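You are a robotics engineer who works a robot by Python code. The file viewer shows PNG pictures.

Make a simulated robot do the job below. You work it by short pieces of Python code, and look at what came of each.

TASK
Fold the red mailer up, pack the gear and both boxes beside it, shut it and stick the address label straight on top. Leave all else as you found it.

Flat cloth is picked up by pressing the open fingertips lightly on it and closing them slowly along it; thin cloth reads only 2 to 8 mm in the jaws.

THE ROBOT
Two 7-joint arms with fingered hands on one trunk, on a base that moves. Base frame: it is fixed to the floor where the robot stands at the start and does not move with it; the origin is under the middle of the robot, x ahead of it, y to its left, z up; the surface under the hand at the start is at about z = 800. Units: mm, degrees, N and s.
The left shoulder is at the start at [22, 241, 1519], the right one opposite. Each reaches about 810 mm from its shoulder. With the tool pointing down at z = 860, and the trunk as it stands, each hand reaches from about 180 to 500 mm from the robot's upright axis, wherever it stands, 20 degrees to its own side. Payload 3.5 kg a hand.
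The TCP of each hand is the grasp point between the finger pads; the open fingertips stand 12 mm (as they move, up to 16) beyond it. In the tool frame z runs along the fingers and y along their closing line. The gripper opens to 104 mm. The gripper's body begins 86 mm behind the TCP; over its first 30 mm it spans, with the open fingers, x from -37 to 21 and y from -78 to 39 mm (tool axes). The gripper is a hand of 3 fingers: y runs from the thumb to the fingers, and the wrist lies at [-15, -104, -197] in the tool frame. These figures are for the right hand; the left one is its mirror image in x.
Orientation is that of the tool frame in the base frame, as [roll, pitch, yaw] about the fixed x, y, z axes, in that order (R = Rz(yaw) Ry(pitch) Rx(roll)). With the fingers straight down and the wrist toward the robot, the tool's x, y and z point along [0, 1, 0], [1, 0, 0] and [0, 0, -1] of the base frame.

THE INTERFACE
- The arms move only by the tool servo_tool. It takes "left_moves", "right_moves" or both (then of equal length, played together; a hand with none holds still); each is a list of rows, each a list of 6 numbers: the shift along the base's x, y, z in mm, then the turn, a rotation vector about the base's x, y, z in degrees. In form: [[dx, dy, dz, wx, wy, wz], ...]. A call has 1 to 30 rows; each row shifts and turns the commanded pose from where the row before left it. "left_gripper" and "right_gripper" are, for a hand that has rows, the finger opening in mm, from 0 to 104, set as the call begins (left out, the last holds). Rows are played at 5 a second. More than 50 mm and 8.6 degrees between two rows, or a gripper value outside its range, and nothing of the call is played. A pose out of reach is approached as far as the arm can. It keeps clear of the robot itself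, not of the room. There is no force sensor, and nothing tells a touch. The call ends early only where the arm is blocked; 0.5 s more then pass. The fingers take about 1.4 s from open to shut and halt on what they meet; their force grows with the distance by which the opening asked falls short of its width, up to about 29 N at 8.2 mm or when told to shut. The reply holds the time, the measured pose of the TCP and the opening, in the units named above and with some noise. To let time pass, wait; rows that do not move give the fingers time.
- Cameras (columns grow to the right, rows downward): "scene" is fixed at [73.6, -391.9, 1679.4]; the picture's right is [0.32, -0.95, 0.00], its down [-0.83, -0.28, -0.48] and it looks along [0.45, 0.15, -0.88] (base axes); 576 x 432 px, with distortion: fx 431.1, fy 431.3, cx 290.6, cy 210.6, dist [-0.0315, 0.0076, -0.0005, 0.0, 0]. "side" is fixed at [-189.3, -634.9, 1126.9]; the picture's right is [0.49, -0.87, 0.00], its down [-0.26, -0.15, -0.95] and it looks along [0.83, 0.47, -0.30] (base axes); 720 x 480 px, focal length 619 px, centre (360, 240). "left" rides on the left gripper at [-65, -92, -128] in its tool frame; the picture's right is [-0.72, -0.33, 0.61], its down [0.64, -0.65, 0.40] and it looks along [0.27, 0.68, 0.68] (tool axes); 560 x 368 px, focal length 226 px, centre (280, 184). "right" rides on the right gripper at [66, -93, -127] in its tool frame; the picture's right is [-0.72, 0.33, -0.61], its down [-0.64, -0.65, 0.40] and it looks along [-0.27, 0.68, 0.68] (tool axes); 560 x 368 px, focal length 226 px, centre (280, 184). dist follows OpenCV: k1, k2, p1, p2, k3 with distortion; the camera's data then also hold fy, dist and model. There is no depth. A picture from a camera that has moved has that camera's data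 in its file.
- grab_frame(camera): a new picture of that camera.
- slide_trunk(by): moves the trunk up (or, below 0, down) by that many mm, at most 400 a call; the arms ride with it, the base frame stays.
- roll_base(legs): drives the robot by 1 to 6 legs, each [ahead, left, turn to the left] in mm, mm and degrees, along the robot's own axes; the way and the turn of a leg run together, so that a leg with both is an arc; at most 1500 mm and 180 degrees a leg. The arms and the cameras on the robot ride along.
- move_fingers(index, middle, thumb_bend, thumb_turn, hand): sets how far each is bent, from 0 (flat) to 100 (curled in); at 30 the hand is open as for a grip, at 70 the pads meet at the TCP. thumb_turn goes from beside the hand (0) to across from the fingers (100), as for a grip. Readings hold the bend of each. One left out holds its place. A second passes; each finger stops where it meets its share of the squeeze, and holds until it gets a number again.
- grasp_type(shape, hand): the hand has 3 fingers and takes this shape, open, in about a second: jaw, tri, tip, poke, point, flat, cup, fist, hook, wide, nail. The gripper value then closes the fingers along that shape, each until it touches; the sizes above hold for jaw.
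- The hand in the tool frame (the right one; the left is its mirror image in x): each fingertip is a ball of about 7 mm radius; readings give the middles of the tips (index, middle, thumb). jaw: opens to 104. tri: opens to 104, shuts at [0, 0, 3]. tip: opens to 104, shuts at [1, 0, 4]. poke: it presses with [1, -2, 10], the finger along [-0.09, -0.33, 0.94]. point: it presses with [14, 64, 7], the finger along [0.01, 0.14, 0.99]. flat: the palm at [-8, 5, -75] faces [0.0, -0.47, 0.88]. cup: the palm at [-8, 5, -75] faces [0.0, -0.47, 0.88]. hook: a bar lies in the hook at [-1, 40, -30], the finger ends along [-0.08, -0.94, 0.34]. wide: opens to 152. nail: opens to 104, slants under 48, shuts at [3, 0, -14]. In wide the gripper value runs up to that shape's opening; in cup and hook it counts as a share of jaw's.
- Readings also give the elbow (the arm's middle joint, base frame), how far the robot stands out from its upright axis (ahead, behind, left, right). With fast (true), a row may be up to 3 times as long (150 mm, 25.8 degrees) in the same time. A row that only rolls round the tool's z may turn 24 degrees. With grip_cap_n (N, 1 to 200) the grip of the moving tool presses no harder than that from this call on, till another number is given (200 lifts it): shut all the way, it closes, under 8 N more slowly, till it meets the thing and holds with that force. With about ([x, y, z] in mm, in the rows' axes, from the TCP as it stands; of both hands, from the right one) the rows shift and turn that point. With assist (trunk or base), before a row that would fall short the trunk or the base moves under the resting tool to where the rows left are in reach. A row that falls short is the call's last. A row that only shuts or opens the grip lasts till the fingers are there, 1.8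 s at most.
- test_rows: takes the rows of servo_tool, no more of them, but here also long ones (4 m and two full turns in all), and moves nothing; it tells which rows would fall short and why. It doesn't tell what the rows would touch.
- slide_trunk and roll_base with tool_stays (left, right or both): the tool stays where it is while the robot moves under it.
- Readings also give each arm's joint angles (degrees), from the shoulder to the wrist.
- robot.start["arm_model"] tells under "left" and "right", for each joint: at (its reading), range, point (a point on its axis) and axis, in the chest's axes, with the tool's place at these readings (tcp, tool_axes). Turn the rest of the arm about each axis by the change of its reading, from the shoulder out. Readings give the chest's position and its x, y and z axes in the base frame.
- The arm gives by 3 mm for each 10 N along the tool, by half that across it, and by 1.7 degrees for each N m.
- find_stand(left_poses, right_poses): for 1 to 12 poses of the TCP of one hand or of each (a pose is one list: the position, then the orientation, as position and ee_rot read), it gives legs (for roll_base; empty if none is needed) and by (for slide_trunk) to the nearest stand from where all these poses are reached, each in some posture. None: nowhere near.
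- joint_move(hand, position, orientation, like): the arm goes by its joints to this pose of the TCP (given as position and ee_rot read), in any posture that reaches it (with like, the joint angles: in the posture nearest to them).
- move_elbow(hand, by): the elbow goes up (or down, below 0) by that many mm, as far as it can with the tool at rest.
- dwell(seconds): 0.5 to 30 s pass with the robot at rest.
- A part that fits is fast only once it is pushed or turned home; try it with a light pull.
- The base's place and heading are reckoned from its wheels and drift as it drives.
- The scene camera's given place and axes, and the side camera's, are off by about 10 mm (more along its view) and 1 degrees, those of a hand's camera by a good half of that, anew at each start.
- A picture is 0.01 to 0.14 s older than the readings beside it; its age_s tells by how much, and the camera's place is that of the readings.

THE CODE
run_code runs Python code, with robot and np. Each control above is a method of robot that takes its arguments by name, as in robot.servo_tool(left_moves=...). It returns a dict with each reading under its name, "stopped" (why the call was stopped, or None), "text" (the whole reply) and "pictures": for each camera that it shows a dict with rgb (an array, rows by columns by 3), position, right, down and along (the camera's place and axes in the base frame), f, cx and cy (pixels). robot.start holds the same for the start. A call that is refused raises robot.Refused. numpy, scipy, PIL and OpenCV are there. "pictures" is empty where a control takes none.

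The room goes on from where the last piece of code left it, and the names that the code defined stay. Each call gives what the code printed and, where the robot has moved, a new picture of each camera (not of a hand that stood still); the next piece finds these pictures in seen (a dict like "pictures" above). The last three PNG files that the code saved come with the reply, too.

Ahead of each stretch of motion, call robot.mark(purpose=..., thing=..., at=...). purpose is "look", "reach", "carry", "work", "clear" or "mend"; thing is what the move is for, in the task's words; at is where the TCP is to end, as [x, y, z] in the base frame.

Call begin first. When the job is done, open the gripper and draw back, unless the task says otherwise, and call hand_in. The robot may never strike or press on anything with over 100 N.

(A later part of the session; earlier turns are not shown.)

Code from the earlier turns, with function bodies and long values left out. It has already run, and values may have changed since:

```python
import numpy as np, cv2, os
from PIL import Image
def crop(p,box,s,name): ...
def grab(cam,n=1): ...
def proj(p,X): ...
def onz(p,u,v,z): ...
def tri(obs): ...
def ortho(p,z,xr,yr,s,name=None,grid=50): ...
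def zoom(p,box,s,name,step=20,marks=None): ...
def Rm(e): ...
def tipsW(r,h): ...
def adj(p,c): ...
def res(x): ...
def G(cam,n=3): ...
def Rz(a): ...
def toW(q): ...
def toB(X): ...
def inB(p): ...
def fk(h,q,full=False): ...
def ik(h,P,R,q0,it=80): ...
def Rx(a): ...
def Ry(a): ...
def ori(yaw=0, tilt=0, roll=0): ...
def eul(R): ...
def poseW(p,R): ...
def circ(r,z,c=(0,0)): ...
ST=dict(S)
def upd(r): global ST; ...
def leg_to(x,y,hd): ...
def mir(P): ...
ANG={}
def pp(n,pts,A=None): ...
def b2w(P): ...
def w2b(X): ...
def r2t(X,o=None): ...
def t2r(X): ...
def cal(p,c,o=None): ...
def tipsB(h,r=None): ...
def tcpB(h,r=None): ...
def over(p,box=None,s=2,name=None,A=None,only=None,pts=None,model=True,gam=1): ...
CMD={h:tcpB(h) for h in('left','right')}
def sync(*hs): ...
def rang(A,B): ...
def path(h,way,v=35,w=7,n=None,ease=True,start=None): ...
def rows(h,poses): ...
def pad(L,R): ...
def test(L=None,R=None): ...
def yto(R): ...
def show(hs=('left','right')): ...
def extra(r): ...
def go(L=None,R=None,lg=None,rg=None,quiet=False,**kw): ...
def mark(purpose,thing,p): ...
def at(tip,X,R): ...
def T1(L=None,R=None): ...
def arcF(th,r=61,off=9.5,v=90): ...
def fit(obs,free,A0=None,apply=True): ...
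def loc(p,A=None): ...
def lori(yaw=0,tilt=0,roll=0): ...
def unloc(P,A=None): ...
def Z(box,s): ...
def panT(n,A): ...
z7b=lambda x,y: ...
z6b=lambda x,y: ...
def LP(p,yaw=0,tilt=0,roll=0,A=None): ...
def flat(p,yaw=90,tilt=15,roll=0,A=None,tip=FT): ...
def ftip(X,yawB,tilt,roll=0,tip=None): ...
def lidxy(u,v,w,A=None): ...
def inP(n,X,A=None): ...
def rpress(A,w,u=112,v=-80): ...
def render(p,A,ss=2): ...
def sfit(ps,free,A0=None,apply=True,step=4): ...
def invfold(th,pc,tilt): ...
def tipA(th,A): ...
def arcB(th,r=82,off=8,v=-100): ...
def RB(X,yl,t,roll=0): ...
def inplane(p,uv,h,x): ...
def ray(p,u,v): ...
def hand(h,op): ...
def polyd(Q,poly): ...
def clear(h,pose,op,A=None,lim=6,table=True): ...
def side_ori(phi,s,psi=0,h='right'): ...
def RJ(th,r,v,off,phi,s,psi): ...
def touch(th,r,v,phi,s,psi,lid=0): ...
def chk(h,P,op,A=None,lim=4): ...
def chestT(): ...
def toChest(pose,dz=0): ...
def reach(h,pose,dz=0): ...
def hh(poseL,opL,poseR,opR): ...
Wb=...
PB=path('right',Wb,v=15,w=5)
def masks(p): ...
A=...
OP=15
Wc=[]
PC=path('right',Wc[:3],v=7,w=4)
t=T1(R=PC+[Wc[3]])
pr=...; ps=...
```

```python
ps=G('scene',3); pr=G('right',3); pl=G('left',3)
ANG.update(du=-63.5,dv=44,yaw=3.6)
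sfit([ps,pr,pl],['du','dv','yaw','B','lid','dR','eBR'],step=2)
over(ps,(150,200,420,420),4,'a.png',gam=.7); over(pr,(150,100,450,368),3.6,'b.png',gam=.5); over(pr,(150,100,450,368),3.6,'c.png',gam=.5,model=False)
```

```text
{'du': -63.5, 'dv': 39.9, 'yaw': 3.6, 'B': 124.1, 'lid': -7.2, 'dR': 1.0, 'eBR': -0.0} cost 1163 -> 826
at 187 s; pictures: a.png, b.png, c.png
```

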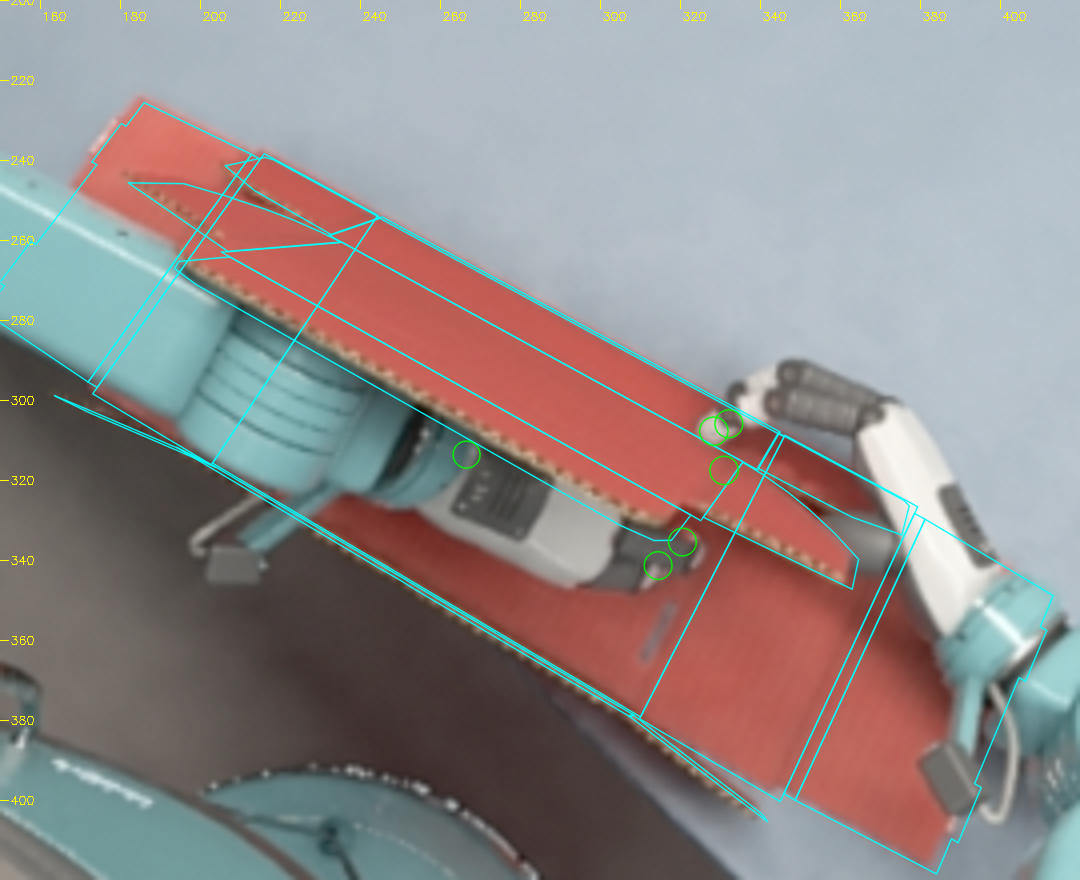

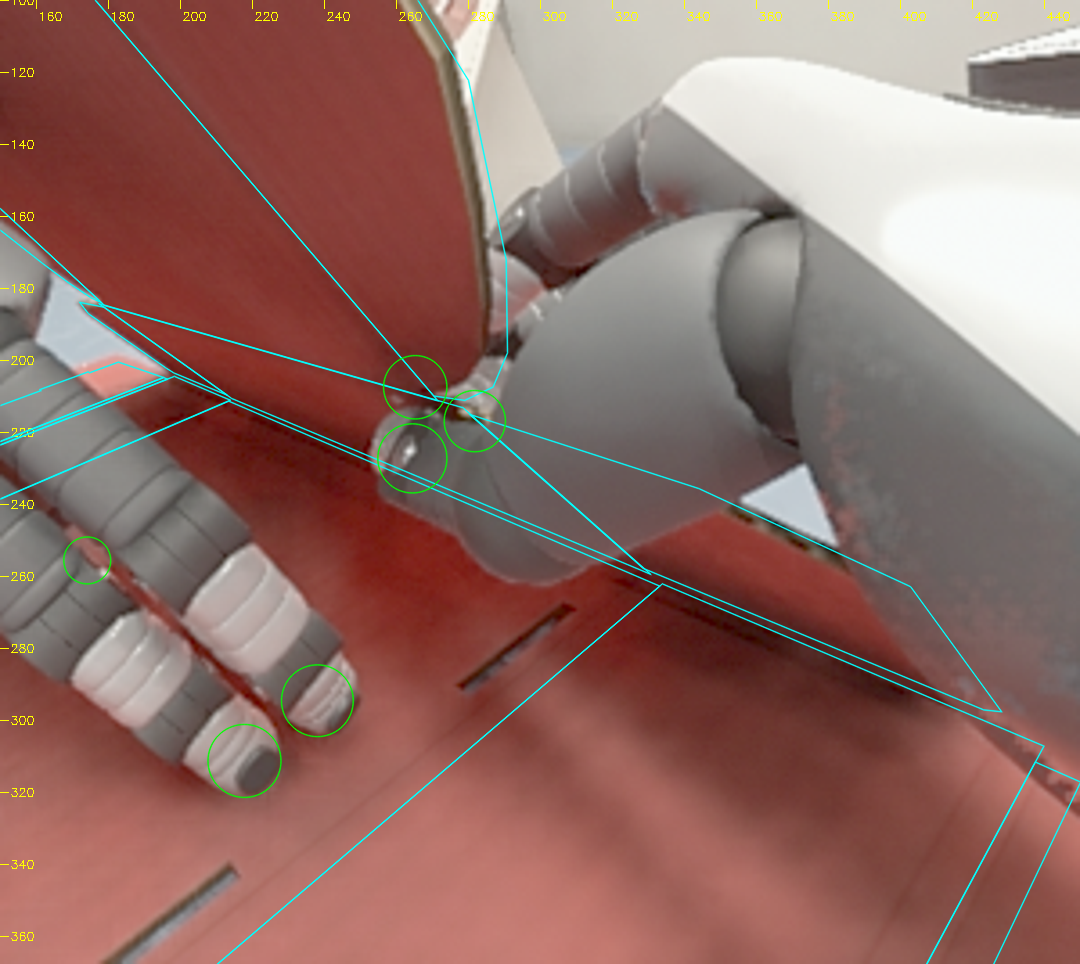

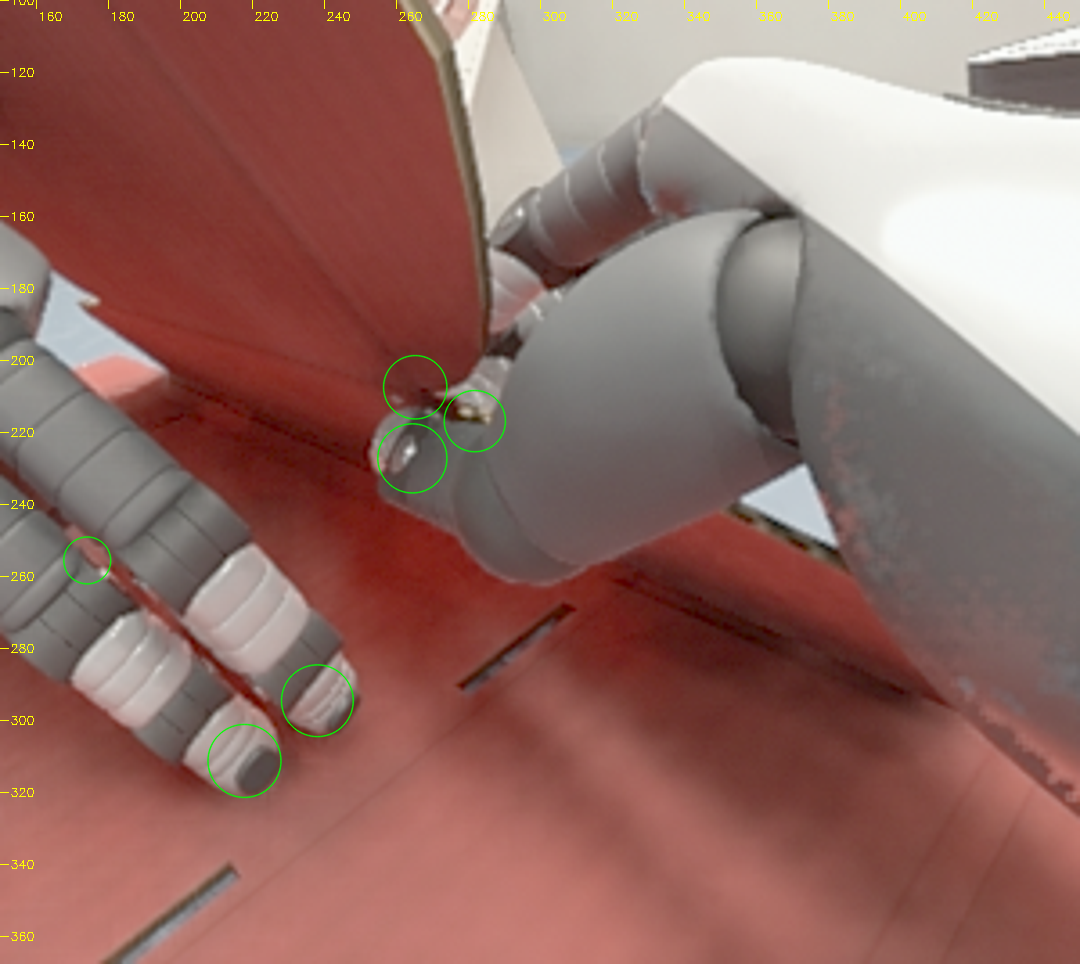

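```python
ANG.update(du=-63.5,dv=44,yaw=3.6,dR=0,eBR=0)
P,c,off=touch(145,60,-104,121,28,13,-44)
PC=path('right',[P],v=4,w=3); print(len(PC))
mark('work','red mailer: crease the back wall',P[0])
go(R=PC); show(['left'])
ANG.update(B=139,lid=-30)
ps=G('scene',2); pr=G('right',2); pl=G('left',1)
sfit([ps,pr],['B','lid'],step=2)
over(ps,(150,200,420,420),4,'a.png',gam=.7); Image.fromarray(np.vstack([over(pl,None,1.7,gam=.6),over(pr,None,1.7,gam=.6)])).save('c.png')
print(clear('right',tcpB('right'),OP,lim=10))
```

```text
4
right tcp [-21.67 -67.43  44.8 ] ytr [31.44 28.43 58.97] err [3.22 1.62 7.86] 1.64 open 15.1 q [15.0, 10.3, -9.4, 59.6, 105.0, -71.1, -61.2]
   tips [[-13.9, -55.1, 55.7], [-2.4, -57.1, 42.6], [-33.8, -71.7, 36.0]] tool [[6.2, 16.6, 3.8], [-11.2, 18.2, 5.3], [-0.1, -15.2, 3.2]] [62.0, 61.0, 65.0, 100.0]
chest [-400.76   -8.44  485.8 ] pitch 4.0 t 188.3
left tcp [-71.45  -8.03  12.4 ] ytr [-84.98   1.32  20.01] err [ 2.12 -4.48  8.4 ] 2.32 open 101.1 q [47.5, 29.3, -92.8, 104.6, 21.5, -38.9, 2.1]
   tips [[-70.6, -60.8, 7.9], [-54.9, -65.3, 13.4], [-76.8, 51.6, 9.4]] tool [[-5.5, 52.5, 4.1], [10.7, 58.5, 4.3], [-0.7, -59.9, 1.5]] [35.0, 30.0, 30.0, 97.0]
chest [-400.76   -8.44  485.8 ] pitch 4.0 t 188.3
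{'B': 126.9, 'lid': -11.9} cost 2167 -> 1040
{'iT-B': -7.0, 'mT-B': -6.5, 'i-B': -2.2, 'm-B': -1.7, 'iT-lid': 1.2, 'i-lid': 1.6, 'm-eBR': 4.8, 'i-dR': 5.4, 'i-eBR': 7.5, 'mT-eBR': 7.7, 'iT-dR': 8.5}
at 188 s; pictures: scene, right, side, a.png, c.png
```

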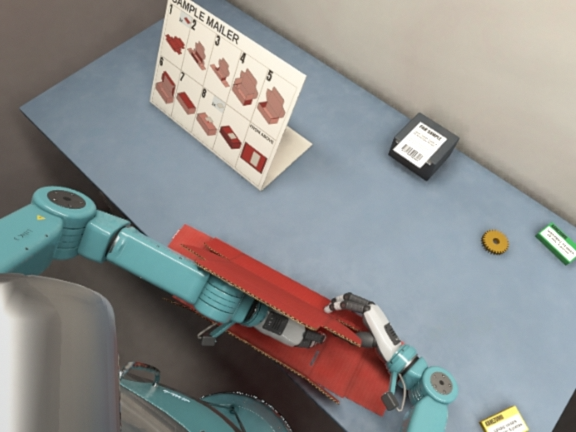

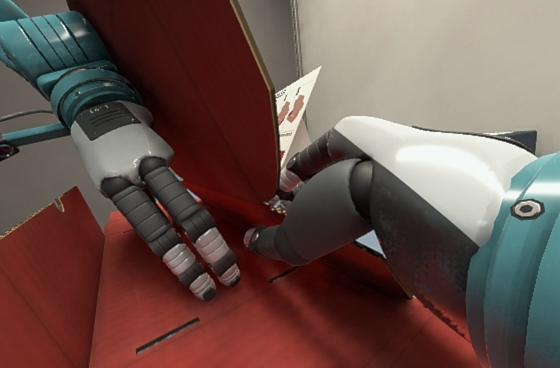

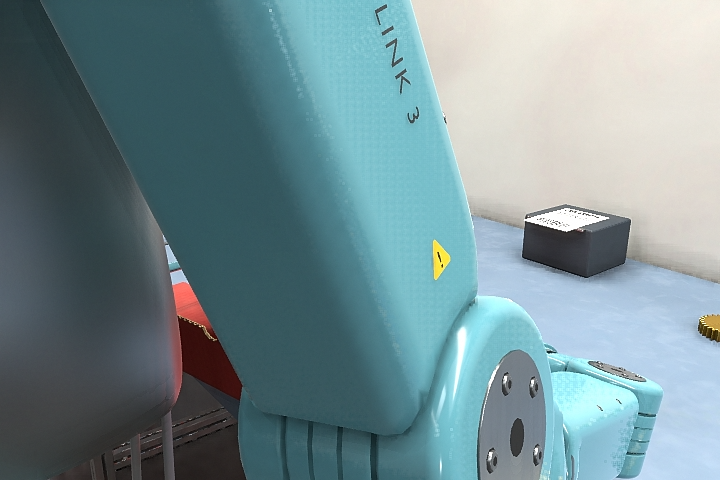

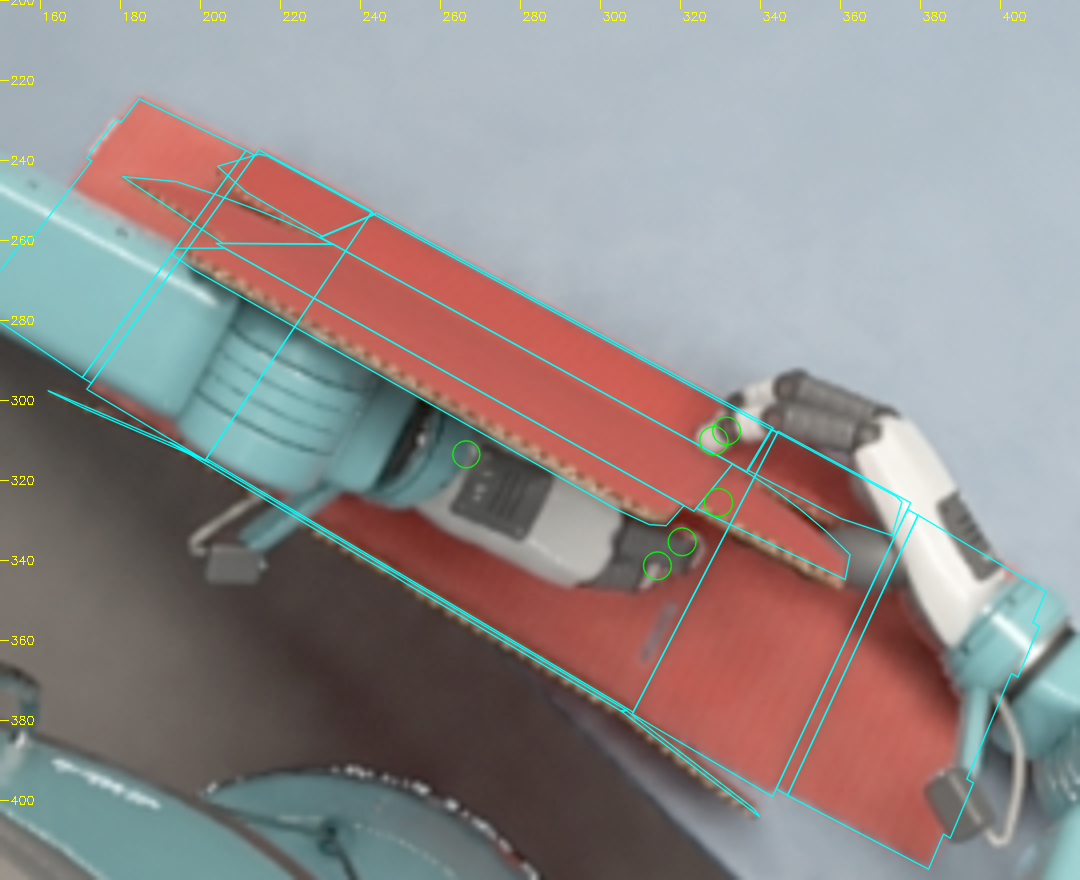

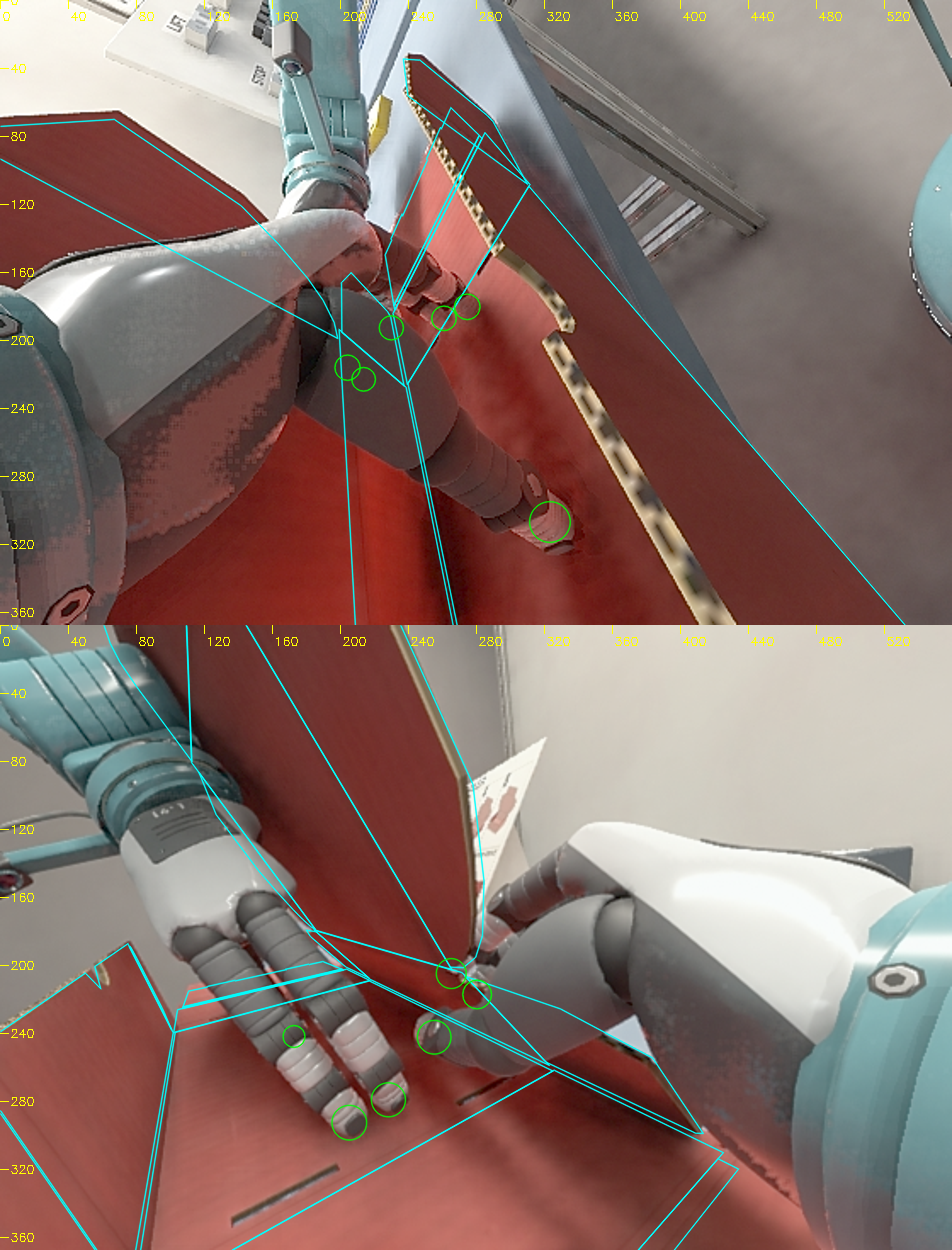

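```python
ANG.update(B=130,lid=-15)
def RPn(th,phi,s,psi,r=58,v=-108): return (loc(arcB(th,r,0,v)),side_ori(phi,s,psi))
for a in [(122,114,26,6),(124,116,26,2),(135,121,28,-4),(147,124,31,-10),(147,126,33,-16),(147,122,29,-6)]:
    A=dict(ANG); A['B']=a[0]; A['lid']=-5
    P=RPn(*a); n=Rz(ANG['yaw'])@np.array([np.sin(np.radians(a[0])),0,-np.cos(np.radians(a[0]))])
    print(a,P[0].round(0),'n in tool',(P[1].T@n).round(2),clear('right',P,3,A,lim=8),'wrist',(P[0]+P[1]@[-15,-104,-197]).round(0),T1(R=[P])[:40])
# left exit
A=dict(ANG); A['B']=122; A['lid']=-9
p0,R0_=CMD['left']
WL=[(p0+[-4,0,18],R0_),(p0+[-30,6,62],R0_),(p0+[-50,30,104],lori(-88,0,17)),LP([-52,110,110],-90,0,14),LP([-45,215,104],-90,0,14),LP([-10,280,75],-90,0,14),LP([40,290,45],-90,0,14)]
PL=path('left',WL,v=32,w=5); print(len(PL),T1(L=PL))
for i,p in enumerate(PL): print(i,unloc(p[0]).round(0),dict(list(clear('left',p,104,A,lim=14).items())[:4]),(p[0]+p[1]@[15,-104,-197]).round(0))
```

```text
(122, 114, 26, 6) [ -8. -61.  50.] n in tool [ 0.06  0.95 -0.31] {'mT-B': -2.2, 'iT-B': -1.2, 'm-B': 2.0, 'tT-B': 2.3, 'i-B': 3.0, 't-B': 3.2, 't-eBR': 4.5, 'iT-lid': 7.6, 'm-eBR': 7.7} wrist [ -62. -274.   86.] every row is in reach
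(124, 116, 26, 2) [ -9. -61.  49.] n in tool [ 0.08  0.96 -0.27] {'mT-B': -2.2, 'iT-B': -0.9, 'm-B': 1.8, 'tT-B': 2.3, 'i-B': 3.1, 't-B': 3.5, 't-eBR': 5.2, 'm-eBR': 7.0, 'iT-lid': 8.0} wrist [ -76. -271.   82.] every row is in reach
(135, 121, 28, -4) [-18. -61.  42.] n in tool [ 0.19  0.94 -0.29] {'mT-B': -3.7, 'iT-B': -0.4, 'm-B': 0.4, 'tT-B': 2.2, 't-B': 3.1, 'i-B': 3.6, 't-eBR': 4.9, 'm-eBR': 5.2, 't-dR': 6.4, 't-lid': 6.7, 'mT-eBR': 7.8} wrist [-101. -266.   76.] every row is in reach
(147, 124, 31, -10) [-25. -62.  33.] n in tool [ 0.34  0.87 -0.35] {'mT-B': -6.1, 'm-B': -1.8, 'iT-B': -0.4, 't-dR': 1.2, 'tT-B': 1.7, 't-B': 2.1, 't-eBR': 2.8, 'm-eBR': 2.8, 't-lid': 3.6, 'i-B': 3.9, 'mT-eBR': 6.0} wrist [-126. -257.   74.] every row is in reach
(147, 126, 33, -16) [-25. -62.  33.] n in tool [ 0.33  0.89 -0.33] {'mT-B': -5.8, 'm-B': -1.7, 'iT-B': -0.2, 't-dR': 1.0, 'palm-dR': 1.7, 'tT-B': 1.8, 'm-eBR': 1.9, 't-B': 2.3, 't-lid': 3.6, 't-eBR': 3.6, 'i-B': 3.9, 'mT-eBR': 4.7} wrist [-143. -246.   78.] every row is in reach
(147, 122, 29, -6) [-25. -62.  33.] n in tool [ 0.36  0.86 -0.36] {'mT-B': -6.4, 'm-B': -2.2, 'iT-B': -0.3, 't-dR': 1.5, 'tT-B': 1.7, 't-B': 1.9, 't-eBR': 2.4, 'm-eBR': 3.2, 't-lid': 3.6, 'i-B': 3.9, 'mT-eBR': 6.9} wrist [-114. -263.   69.] every row is in reach
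19 every row is in reach
0 [-17. -47.  22.] {'wrist-tuck': -2.7, 'wrist-lid': 4.5, 'iT-base': 6.6, 'iT-table': 9.2} [-140.   92.  214.]
1 [-26. -45.  40.] {'wrist-tuck': -1.7, 'wrist-lid': 10.3} [-148.   93.  232.]
2 [-38. -41.  58.] {'wrist-tuck': 2.5} [-161.   96.  250.]
3 [-50. -34.  81.] {'wrist-tuck': 7.2} [-171.  104.  273.]
4 [-60. -20. 105.] {'wrist-tuck': 11.3} [-177.  119.  297.]
5 [-60.  -2. 109.] {'wrist-tuck': 7.2} [-175.  138.  302.]
6 [-58.  25. 109.] {'wrist-tuck': 2.8} [-171.  166.  303.]
7 [-56.  58. 110.] {'wrist-tuck': 4.1} [-168.  199.  304.]
8 [-53.  93. 110.] {} [-164.  234.  305.]
9 [-51. 124. 110.] {} [-162.  267.  305.]
10 [-49. 156. 109.] {} [-162.  298.  304.]
11 [-47. 186. 107.] {} [-162.  329.  302.]
12 [-45. 214. 104.] {} [-161.  357.  299.]
13 [-38. 241.  98.] {} [-156.  384.  292.]
14 [-25. 265.  87.] {} [-145.  409.  282.]
15 [-11. 280.  76.] {} [-131.  424.  270.]
16 [  4. 286.  65.] {} [-117.  431.  260.]
17 [ 22. 290.  55.] {} [-99. 436. 250.]
18 [ 40. 290.  45.] {} [-81. 438. 240.]
at 188 s; pictures: scene, side
```

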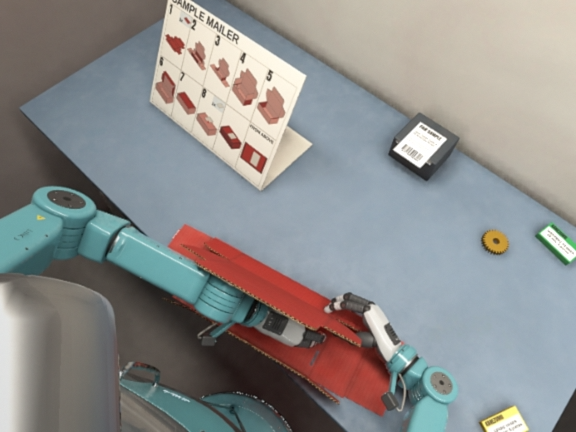

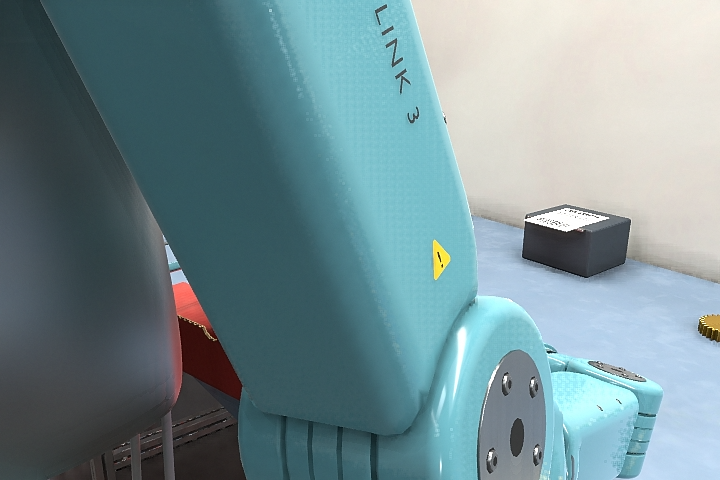

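```python
P=RPn(120,113,26,5); P=(P[0]-[1,0,1.5],P[1])
PC=path('right',[P],v=6,w=3)
mark('work','red mailer: pinch the back wall',P[0])
go(R=PC+[P]*2,rg=0,grip_cap_n=15)
print(unloc(tcpB('right')[0]))
if ST['right_opening']<12:
    mark('reach','red mailer: left back ear',PL[-1][0])
    go(L=PL); show(['right'])
ANG.update(B=120,lid=-4)
ps=G('scene',2); pr=G('right',2); pl=G('left',2)
sfit([ps,pr,pl],['du','dv','yaw','B','lid'],step=2)
over(ps,(100,150,450,430),3,'a.png',gam=.7); Image.fromarray(np.vstack([over(pl,None,1.7,gam=.6),over(pr,None,1.7,gam=.6)])).save('c.png')
```

```text
right tcp [ -7.74 -59.85  50.  ] ytr [18.79 20.76 62.19] err [-0.92  0.74  0.27] 0.38 open 9.1 q [8.8, 11.8, -12.3, 71.4, 104.7, -55.1, -47.6]
   tips [[-0.1, -51.4, 57.8], [8.4, -57.4, 43.4], [-8.4, -59.5, 49.5]] tool [[5.9, 12.1, 3.1], [-11.9, 12.7, 3.0], [0.0, -0.7, 0.6]] [68.0, 66.0, 73.0, 100.0]
chest [-399.21   -9.82  485.8 ] pitch 4.0 t 190.2
[  49.13 -107.14   50.  ]
left tcp [-40.78 335.45  47.5 ] ytr [-86.45  -0.19  13.6 ] err [ 1.01 -0.49  2.5 ] 0.45 open 102.1 q [62.9, 72.4, -99.0, 94.3, 126.7, -32.2, -103.6]
   tips [[-41.8, 277.5, 43.4], [-25.8, 277.8, 45.6], [-44.8, 395.2, 46.1]] tool [[-5.4, 57.8, 2.7], [10.7, 58.5, 4.3], [-0.7, -59.9, 1.5]] [31.0, 30.0, 33.0, 97.0]
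chest [-399.1    -8.97  483.9 ] pitch 4.0 t 194.6
right tcp [ -6.52 -59.36  50.6 ] ytr [18.77 20.75 62.32] err [0.3  1.23 0.87] 0.41 open 8.4 q [8.7, 11.7, -12.3, 71.8, 104.6, -55.1, -47.3]
   tips [[2.3, -50.5, 58.8], [9.7, -56.9, 43.9], [-8.0, -58.7, 50.5]] tool [[5.9, 13.4, 3.2], [-11.9, 12.7, 3.0], [0.8, -1.1, 0.8]] [67.0, 66.0, 73.0, 100.0]
chest [-399.1    -8.97  483.9 ] pitch 4.0 t 194.6
{'du': -64.1, 'dv': 46.5, 'yaw': 3.9, 'B': 114.8, 'lid': -3.4} cost 2926 -> 872
at 195 s; pictures: scene, right, left, side, a.png, c.png
```

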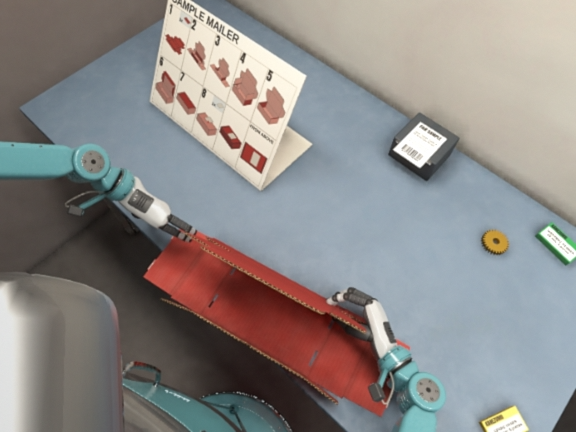

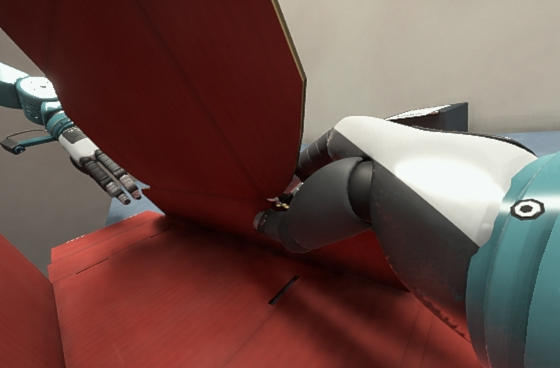

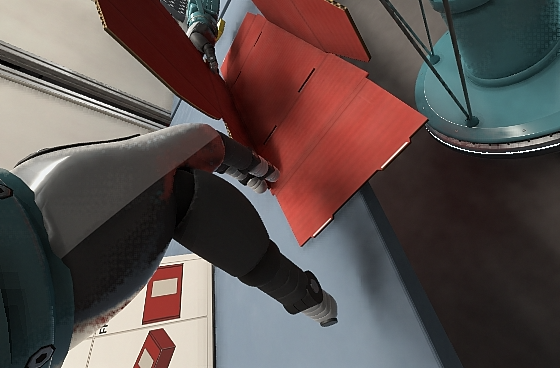

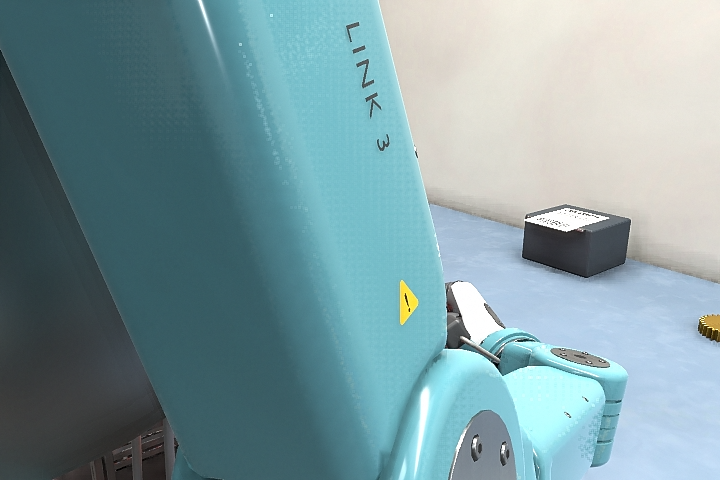

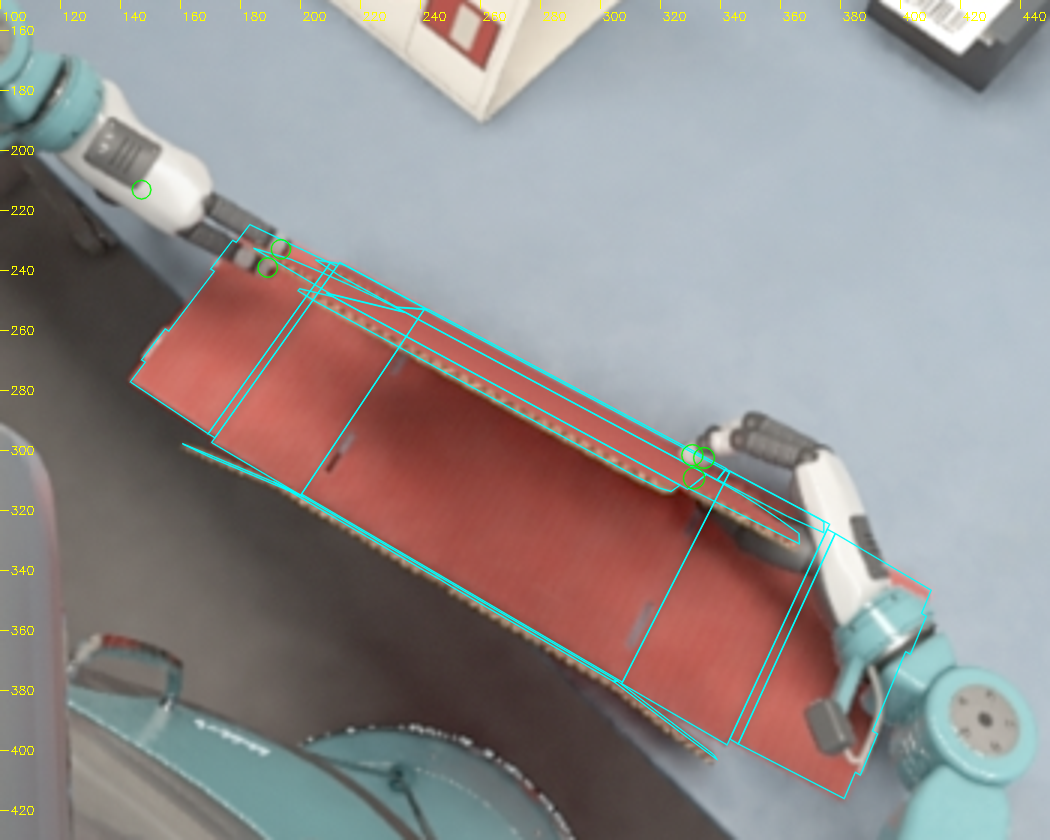

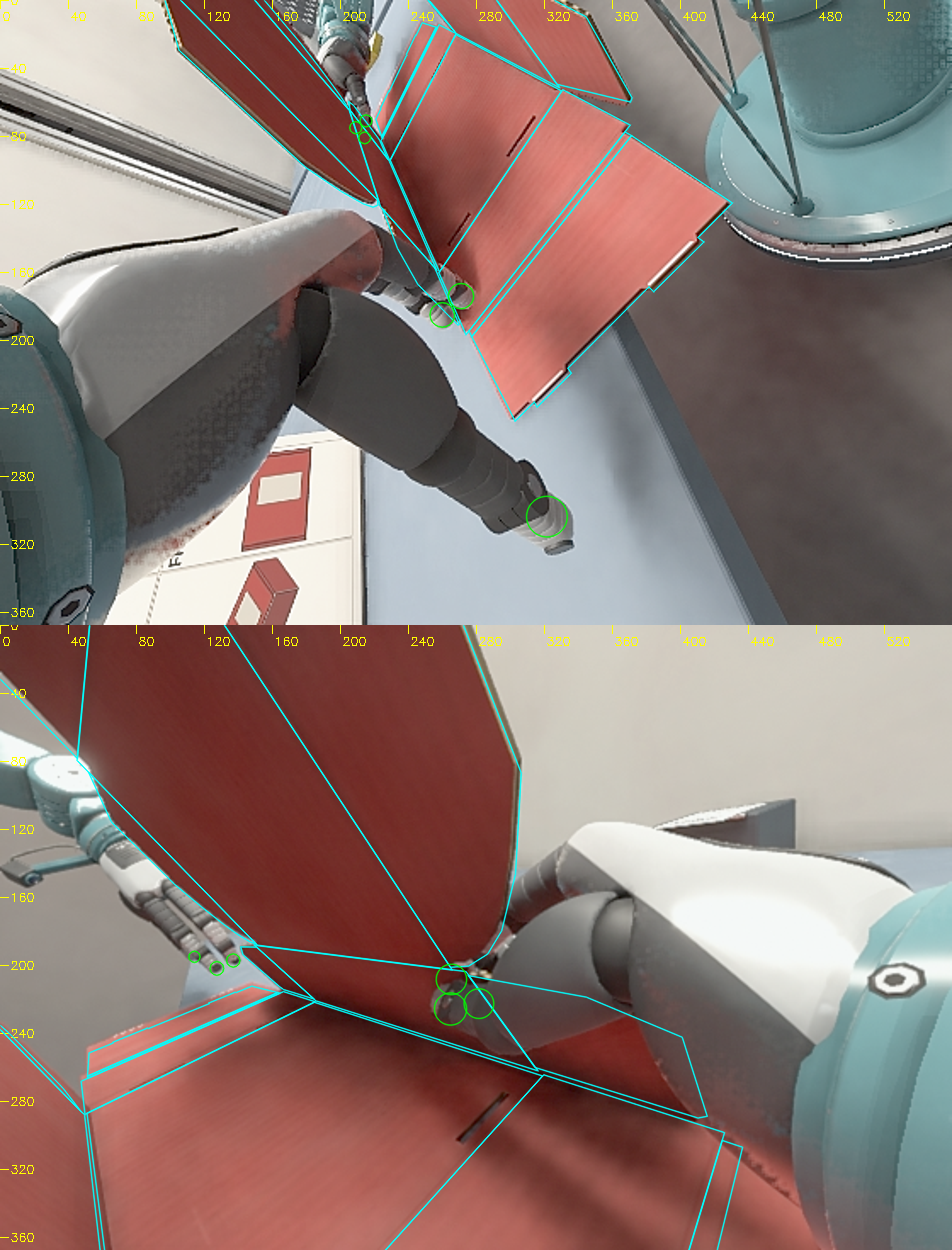

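```python
PT=np.array([-1,6,2.])
pc=unloc(CMD['right'][0]+CMD['right'][1]@PT); print(pc,np.hypot(pc[0]-80,pc[2]-1),np.degrees(np.arctan2(pc[2]-1,pc[0]-80)))
rP=np.hypot(pc[0]-80,pc[2]-1); vP=pc[1]
def RPn(th,phi,s,psi): return at(PT,loc(arcB(th,rP,0,vP)),side_ori(phi,s,psi))
Wd=[RPn(128,118,27,0),RPn(139,122,29,-5),RPn(150,125,32,-10)]
for th,P in zip((128,139,148),Wd):
    A=dict(ANG); A['B']=th; print(P[0].round(0),{k:v for k,v in clear('right',P,3,A,lim=10).items() if k[-2:]!='-B'},(P[0]+P[1]@[-15,-104,-197]).round(0))
PD=path('right',Wd,v=5.5,w=3); t=T1(R=PD); print(len(PD),t)
if 'every row' in t:
    mark('work','red mailer: crease the back wall',PD[-1][0])
    go(R=PD)
    ANG.update(B=144)
    ps=G('scene',2); pr=G('right',2); pl=G('left',2)
    sfit([ps,pr,pl],['du','dv','yaw','B','lid'],step=2)
    over(ps,(100,150,450,430),3,'a.png',gam=.7); Image.fromarray(np.vstack([over(pl,None,1.7,gam=.6),over(pr,None,1.7,gam=.6)])).save('c.png')
```

```text
[  55.54 -107.81   50.13] 54.8842254971335 116.46552012494917
[-16. -61.  43.] {'m-eBR': 1.2, 'mT-eBR': 5.5, 'i-lid': 6.6, 'i-eBR': 6.6, 'iT-lid': 7.1, 'palm-eBR': 8.5, 'i-dR': 8.8, 't-eBR': 9.6} [ -87. -270.   78.]
[-24. -61.  36.] {'m-eBR': -0.1, 'mT-eBR': 4.9, 'i-eBR': 7.5, 'i-lid': 7.8, 'iT-lid': 8.0, 't-eBR': 8.3, 't-dR': 9.5, 't-lid': 10.0} [-108. -265.   72.]
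[-30. -61.  27.] {'m-eBR': -2.8, 'mT-eBR': 4.7, 't-dR': 5.1, 'i-eBR': 7.2, 'i-lid': 8.3, 't-eBR': 8.5, 'iT-lid': 8.7, 't-lid': 9.0} [-128. -257.   71.]
8 every row is in reach
right tcp [-28.12 -60.52  36.1 ] ytr [13.88 30.16 53.74] err [2.01 0.85 8.82] 1.42 open 9.8 q [-1.5, 11.9, -13.4, 79.9, 111.5, -43.1, -65.7]
   tips [[-19.7, -52.2, 45.3], [-7.2, -57.7, 36.2], [-28.6, -60.9, 36.2]] tool [[5.9, 13.4, 3.2], [-9.8, 18.2, 4.3], [0.2, -0.4, -0.4]] [67.0, 62.0, 73.0, 100.0]
chest [-398.71   -8.88  486.5 ] pitch 4.0 t 196.5
{'du': -65.6, 'dv': 46.5, 'yaw': 3.5, 'B': 137.5, 'lid': 0.8} cost 3148 -> 819
at 197 s; pictures: scene, right, side, a.png, c.png
```

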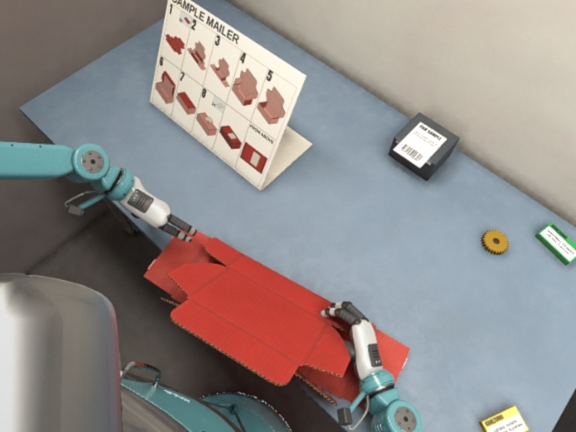

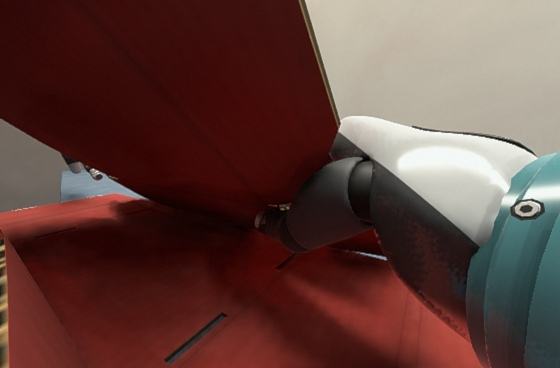

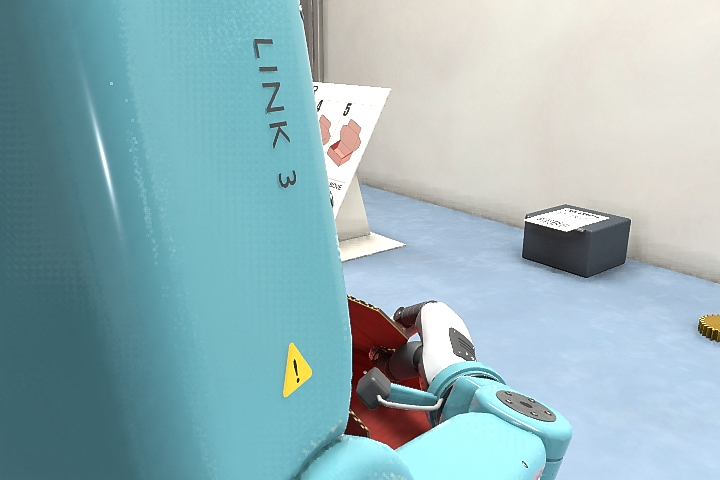

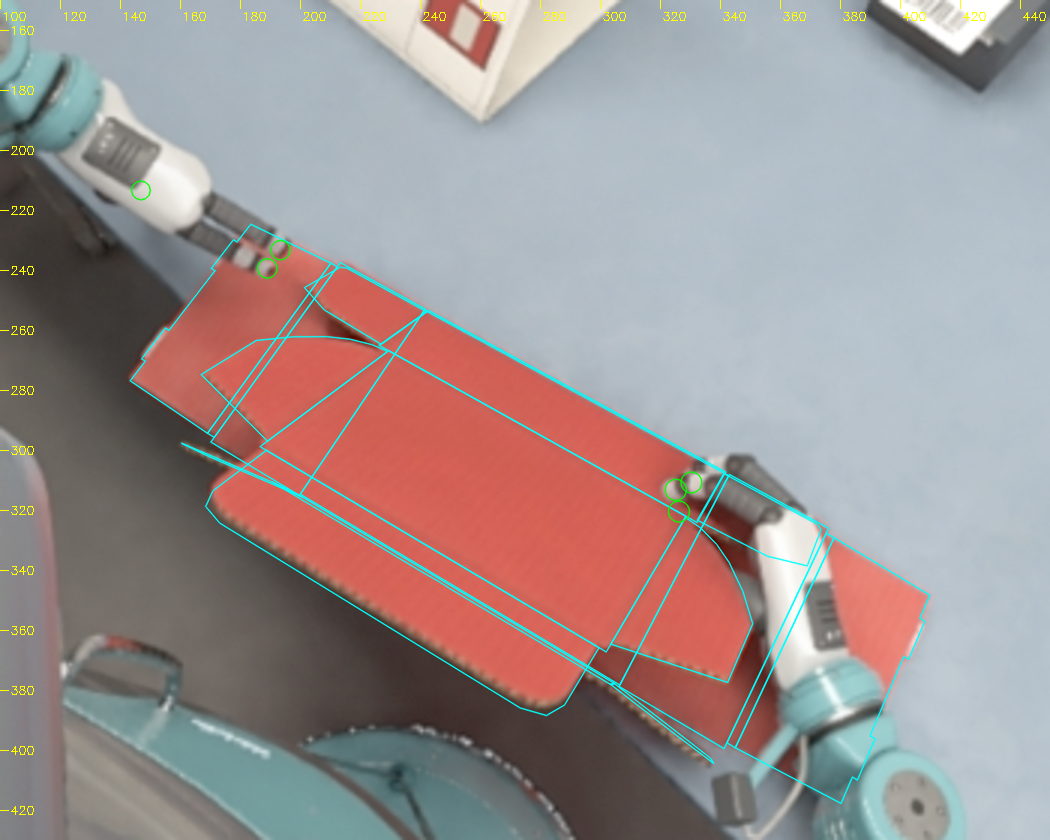

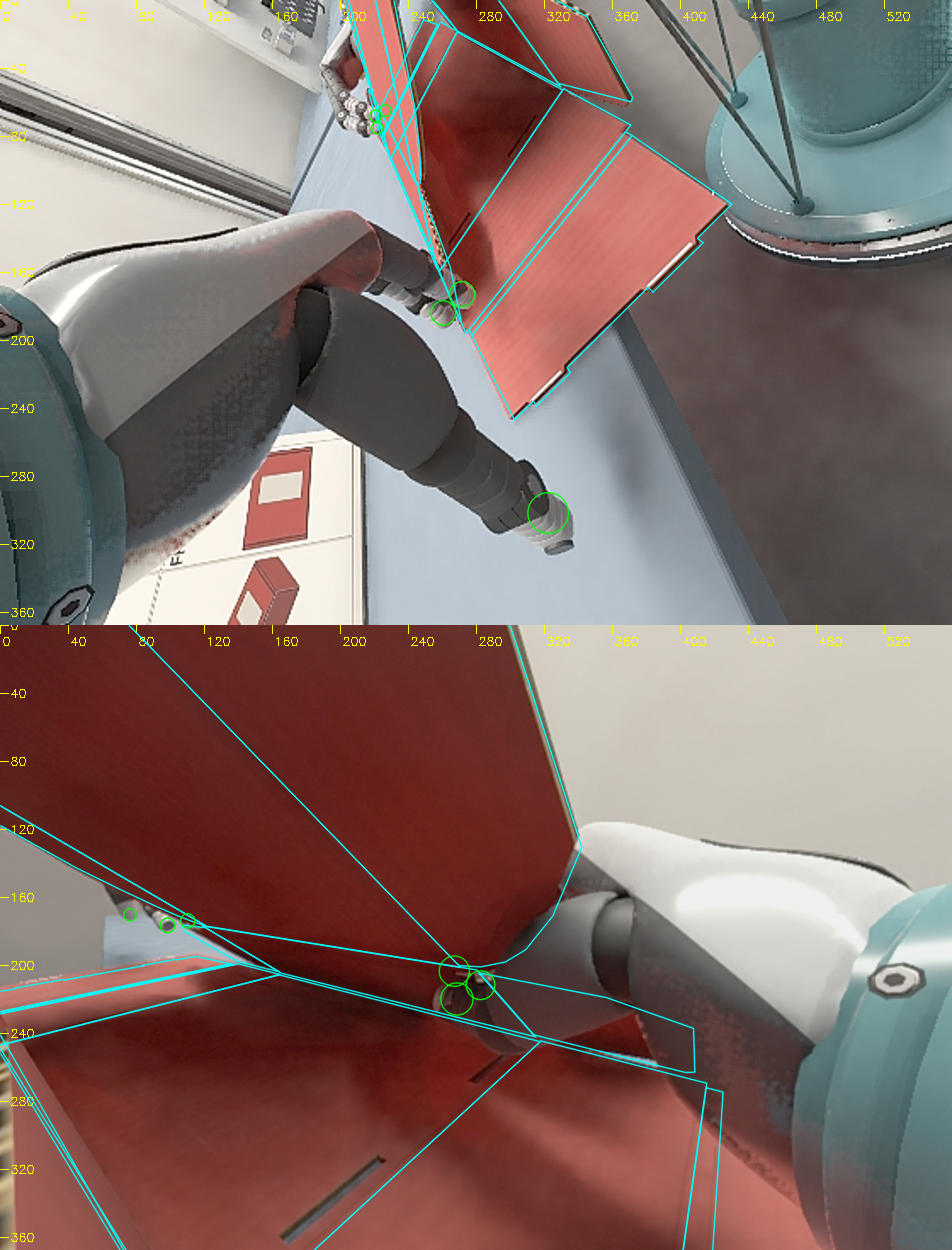

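```python
Wd=[RPn(134,120,28,-3),RPn(117,108,25,3),RPn(99,94,20,7),RPn(80,79,17,8)]
PD=path('right',Wd,v=8,w=5); t=T1(R=PD); print(len(PD),t)
if 'every row' in t:
    mark('work','red mailer: let the back wall come upright',PD[-1][0])
    go(R=PD)
    P=CMD['right']
    go(R=[P,P],rg=44,grip_cap_n=200)
    ANG.update(B=75,lid=0)
    ps=G('scene',2); pr=G('right',2); pl=G('left',2); pd=G('side',1)
    sfit([ps,pr,pl],['du','dv','yaw','B','lid','F'],step=2)
    over(ps,(100,120,450,430),3,'a.png',gam=.7); Image.fromarray(np.vstack([over(pl,None,1.7,gam=.6),over(pr,None,1.7,gam=.6)])).save('c.png')
    print(clear('right',tcpB('right'),44,lim=20))
```

```text
12 every row is in reach
right tcp [ 24.9  -57.54  59.  ] ytr [  8.12 -10.37  72.69] err [-0.16  0.56  1.33] 0.19 open 7.7 q [16.8, 22.9, -31.7, 75.2, 102.4, -38.2, 0.6]
   tips [[37.0, -50.2, 60.9], [34.2, -56.3, 46.0], [24.3, -57.3, 60.7]] tool [[5.7, 12.5, 4.0], [-10.6, 11.6, 3.2], [1.6, -0.9, -0.2]] [67.0, 67.0, 73.0, 100.0]
chest [-398.95   -9.14  486.6 ] pitch 4.0 t 200.4
right tcp [ 24.78 -57.46  59.  ] ytr [  8.24 -10.39  72.93] err [-0.28  0.64  1.33] 0.27 open 43.9 q [16.8, 22.9, -31.7, 75.1, 102.5, -38.3, 0.5]
   tips [[53.4, -47.2, 57.8], [50.7, -53.1, 42.2], [-5.3, -58.4, 63.4]] tool [[5.8, 29.5, 4.6], [-11.1, 28.9, 4.0], [0.0, -30.2, 3.5]] [53.0, 53.0, 53.0, 100.0]
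chest [-399.07   -9.07  486.6 ] pitch 4.0 t 202.1
{'du': -74.9, 'dv': 43.8, 'yaw': 4.5, 'B': 59.6, 'lid': 6.0, 'F': 91.1} cost 7450 -> 1367
{'palm-eBR': -4.8, 'iT-B': -2.6, 'i-B': -0.8, 'iT-lid': -0.5, 'i-lid': -0.5, 'i-dR': 0.9, 'mT-B': 3.2, 'i-eBR': 3.6, 'm-B': 5.0, 'm-eBR': 5.3, 'iT-dR': 8.4, 'mT-eBR': 11.8, 'palm-dR': 11.8, 'm-lid': 12.6, 'm-dR': 13.1, 'iT-eBR': 14.1, 'mT-lid': 15.2, 'mT-dR': 18.1}
at 202 s; pictures: scene, right, side, a.png, c.png
```

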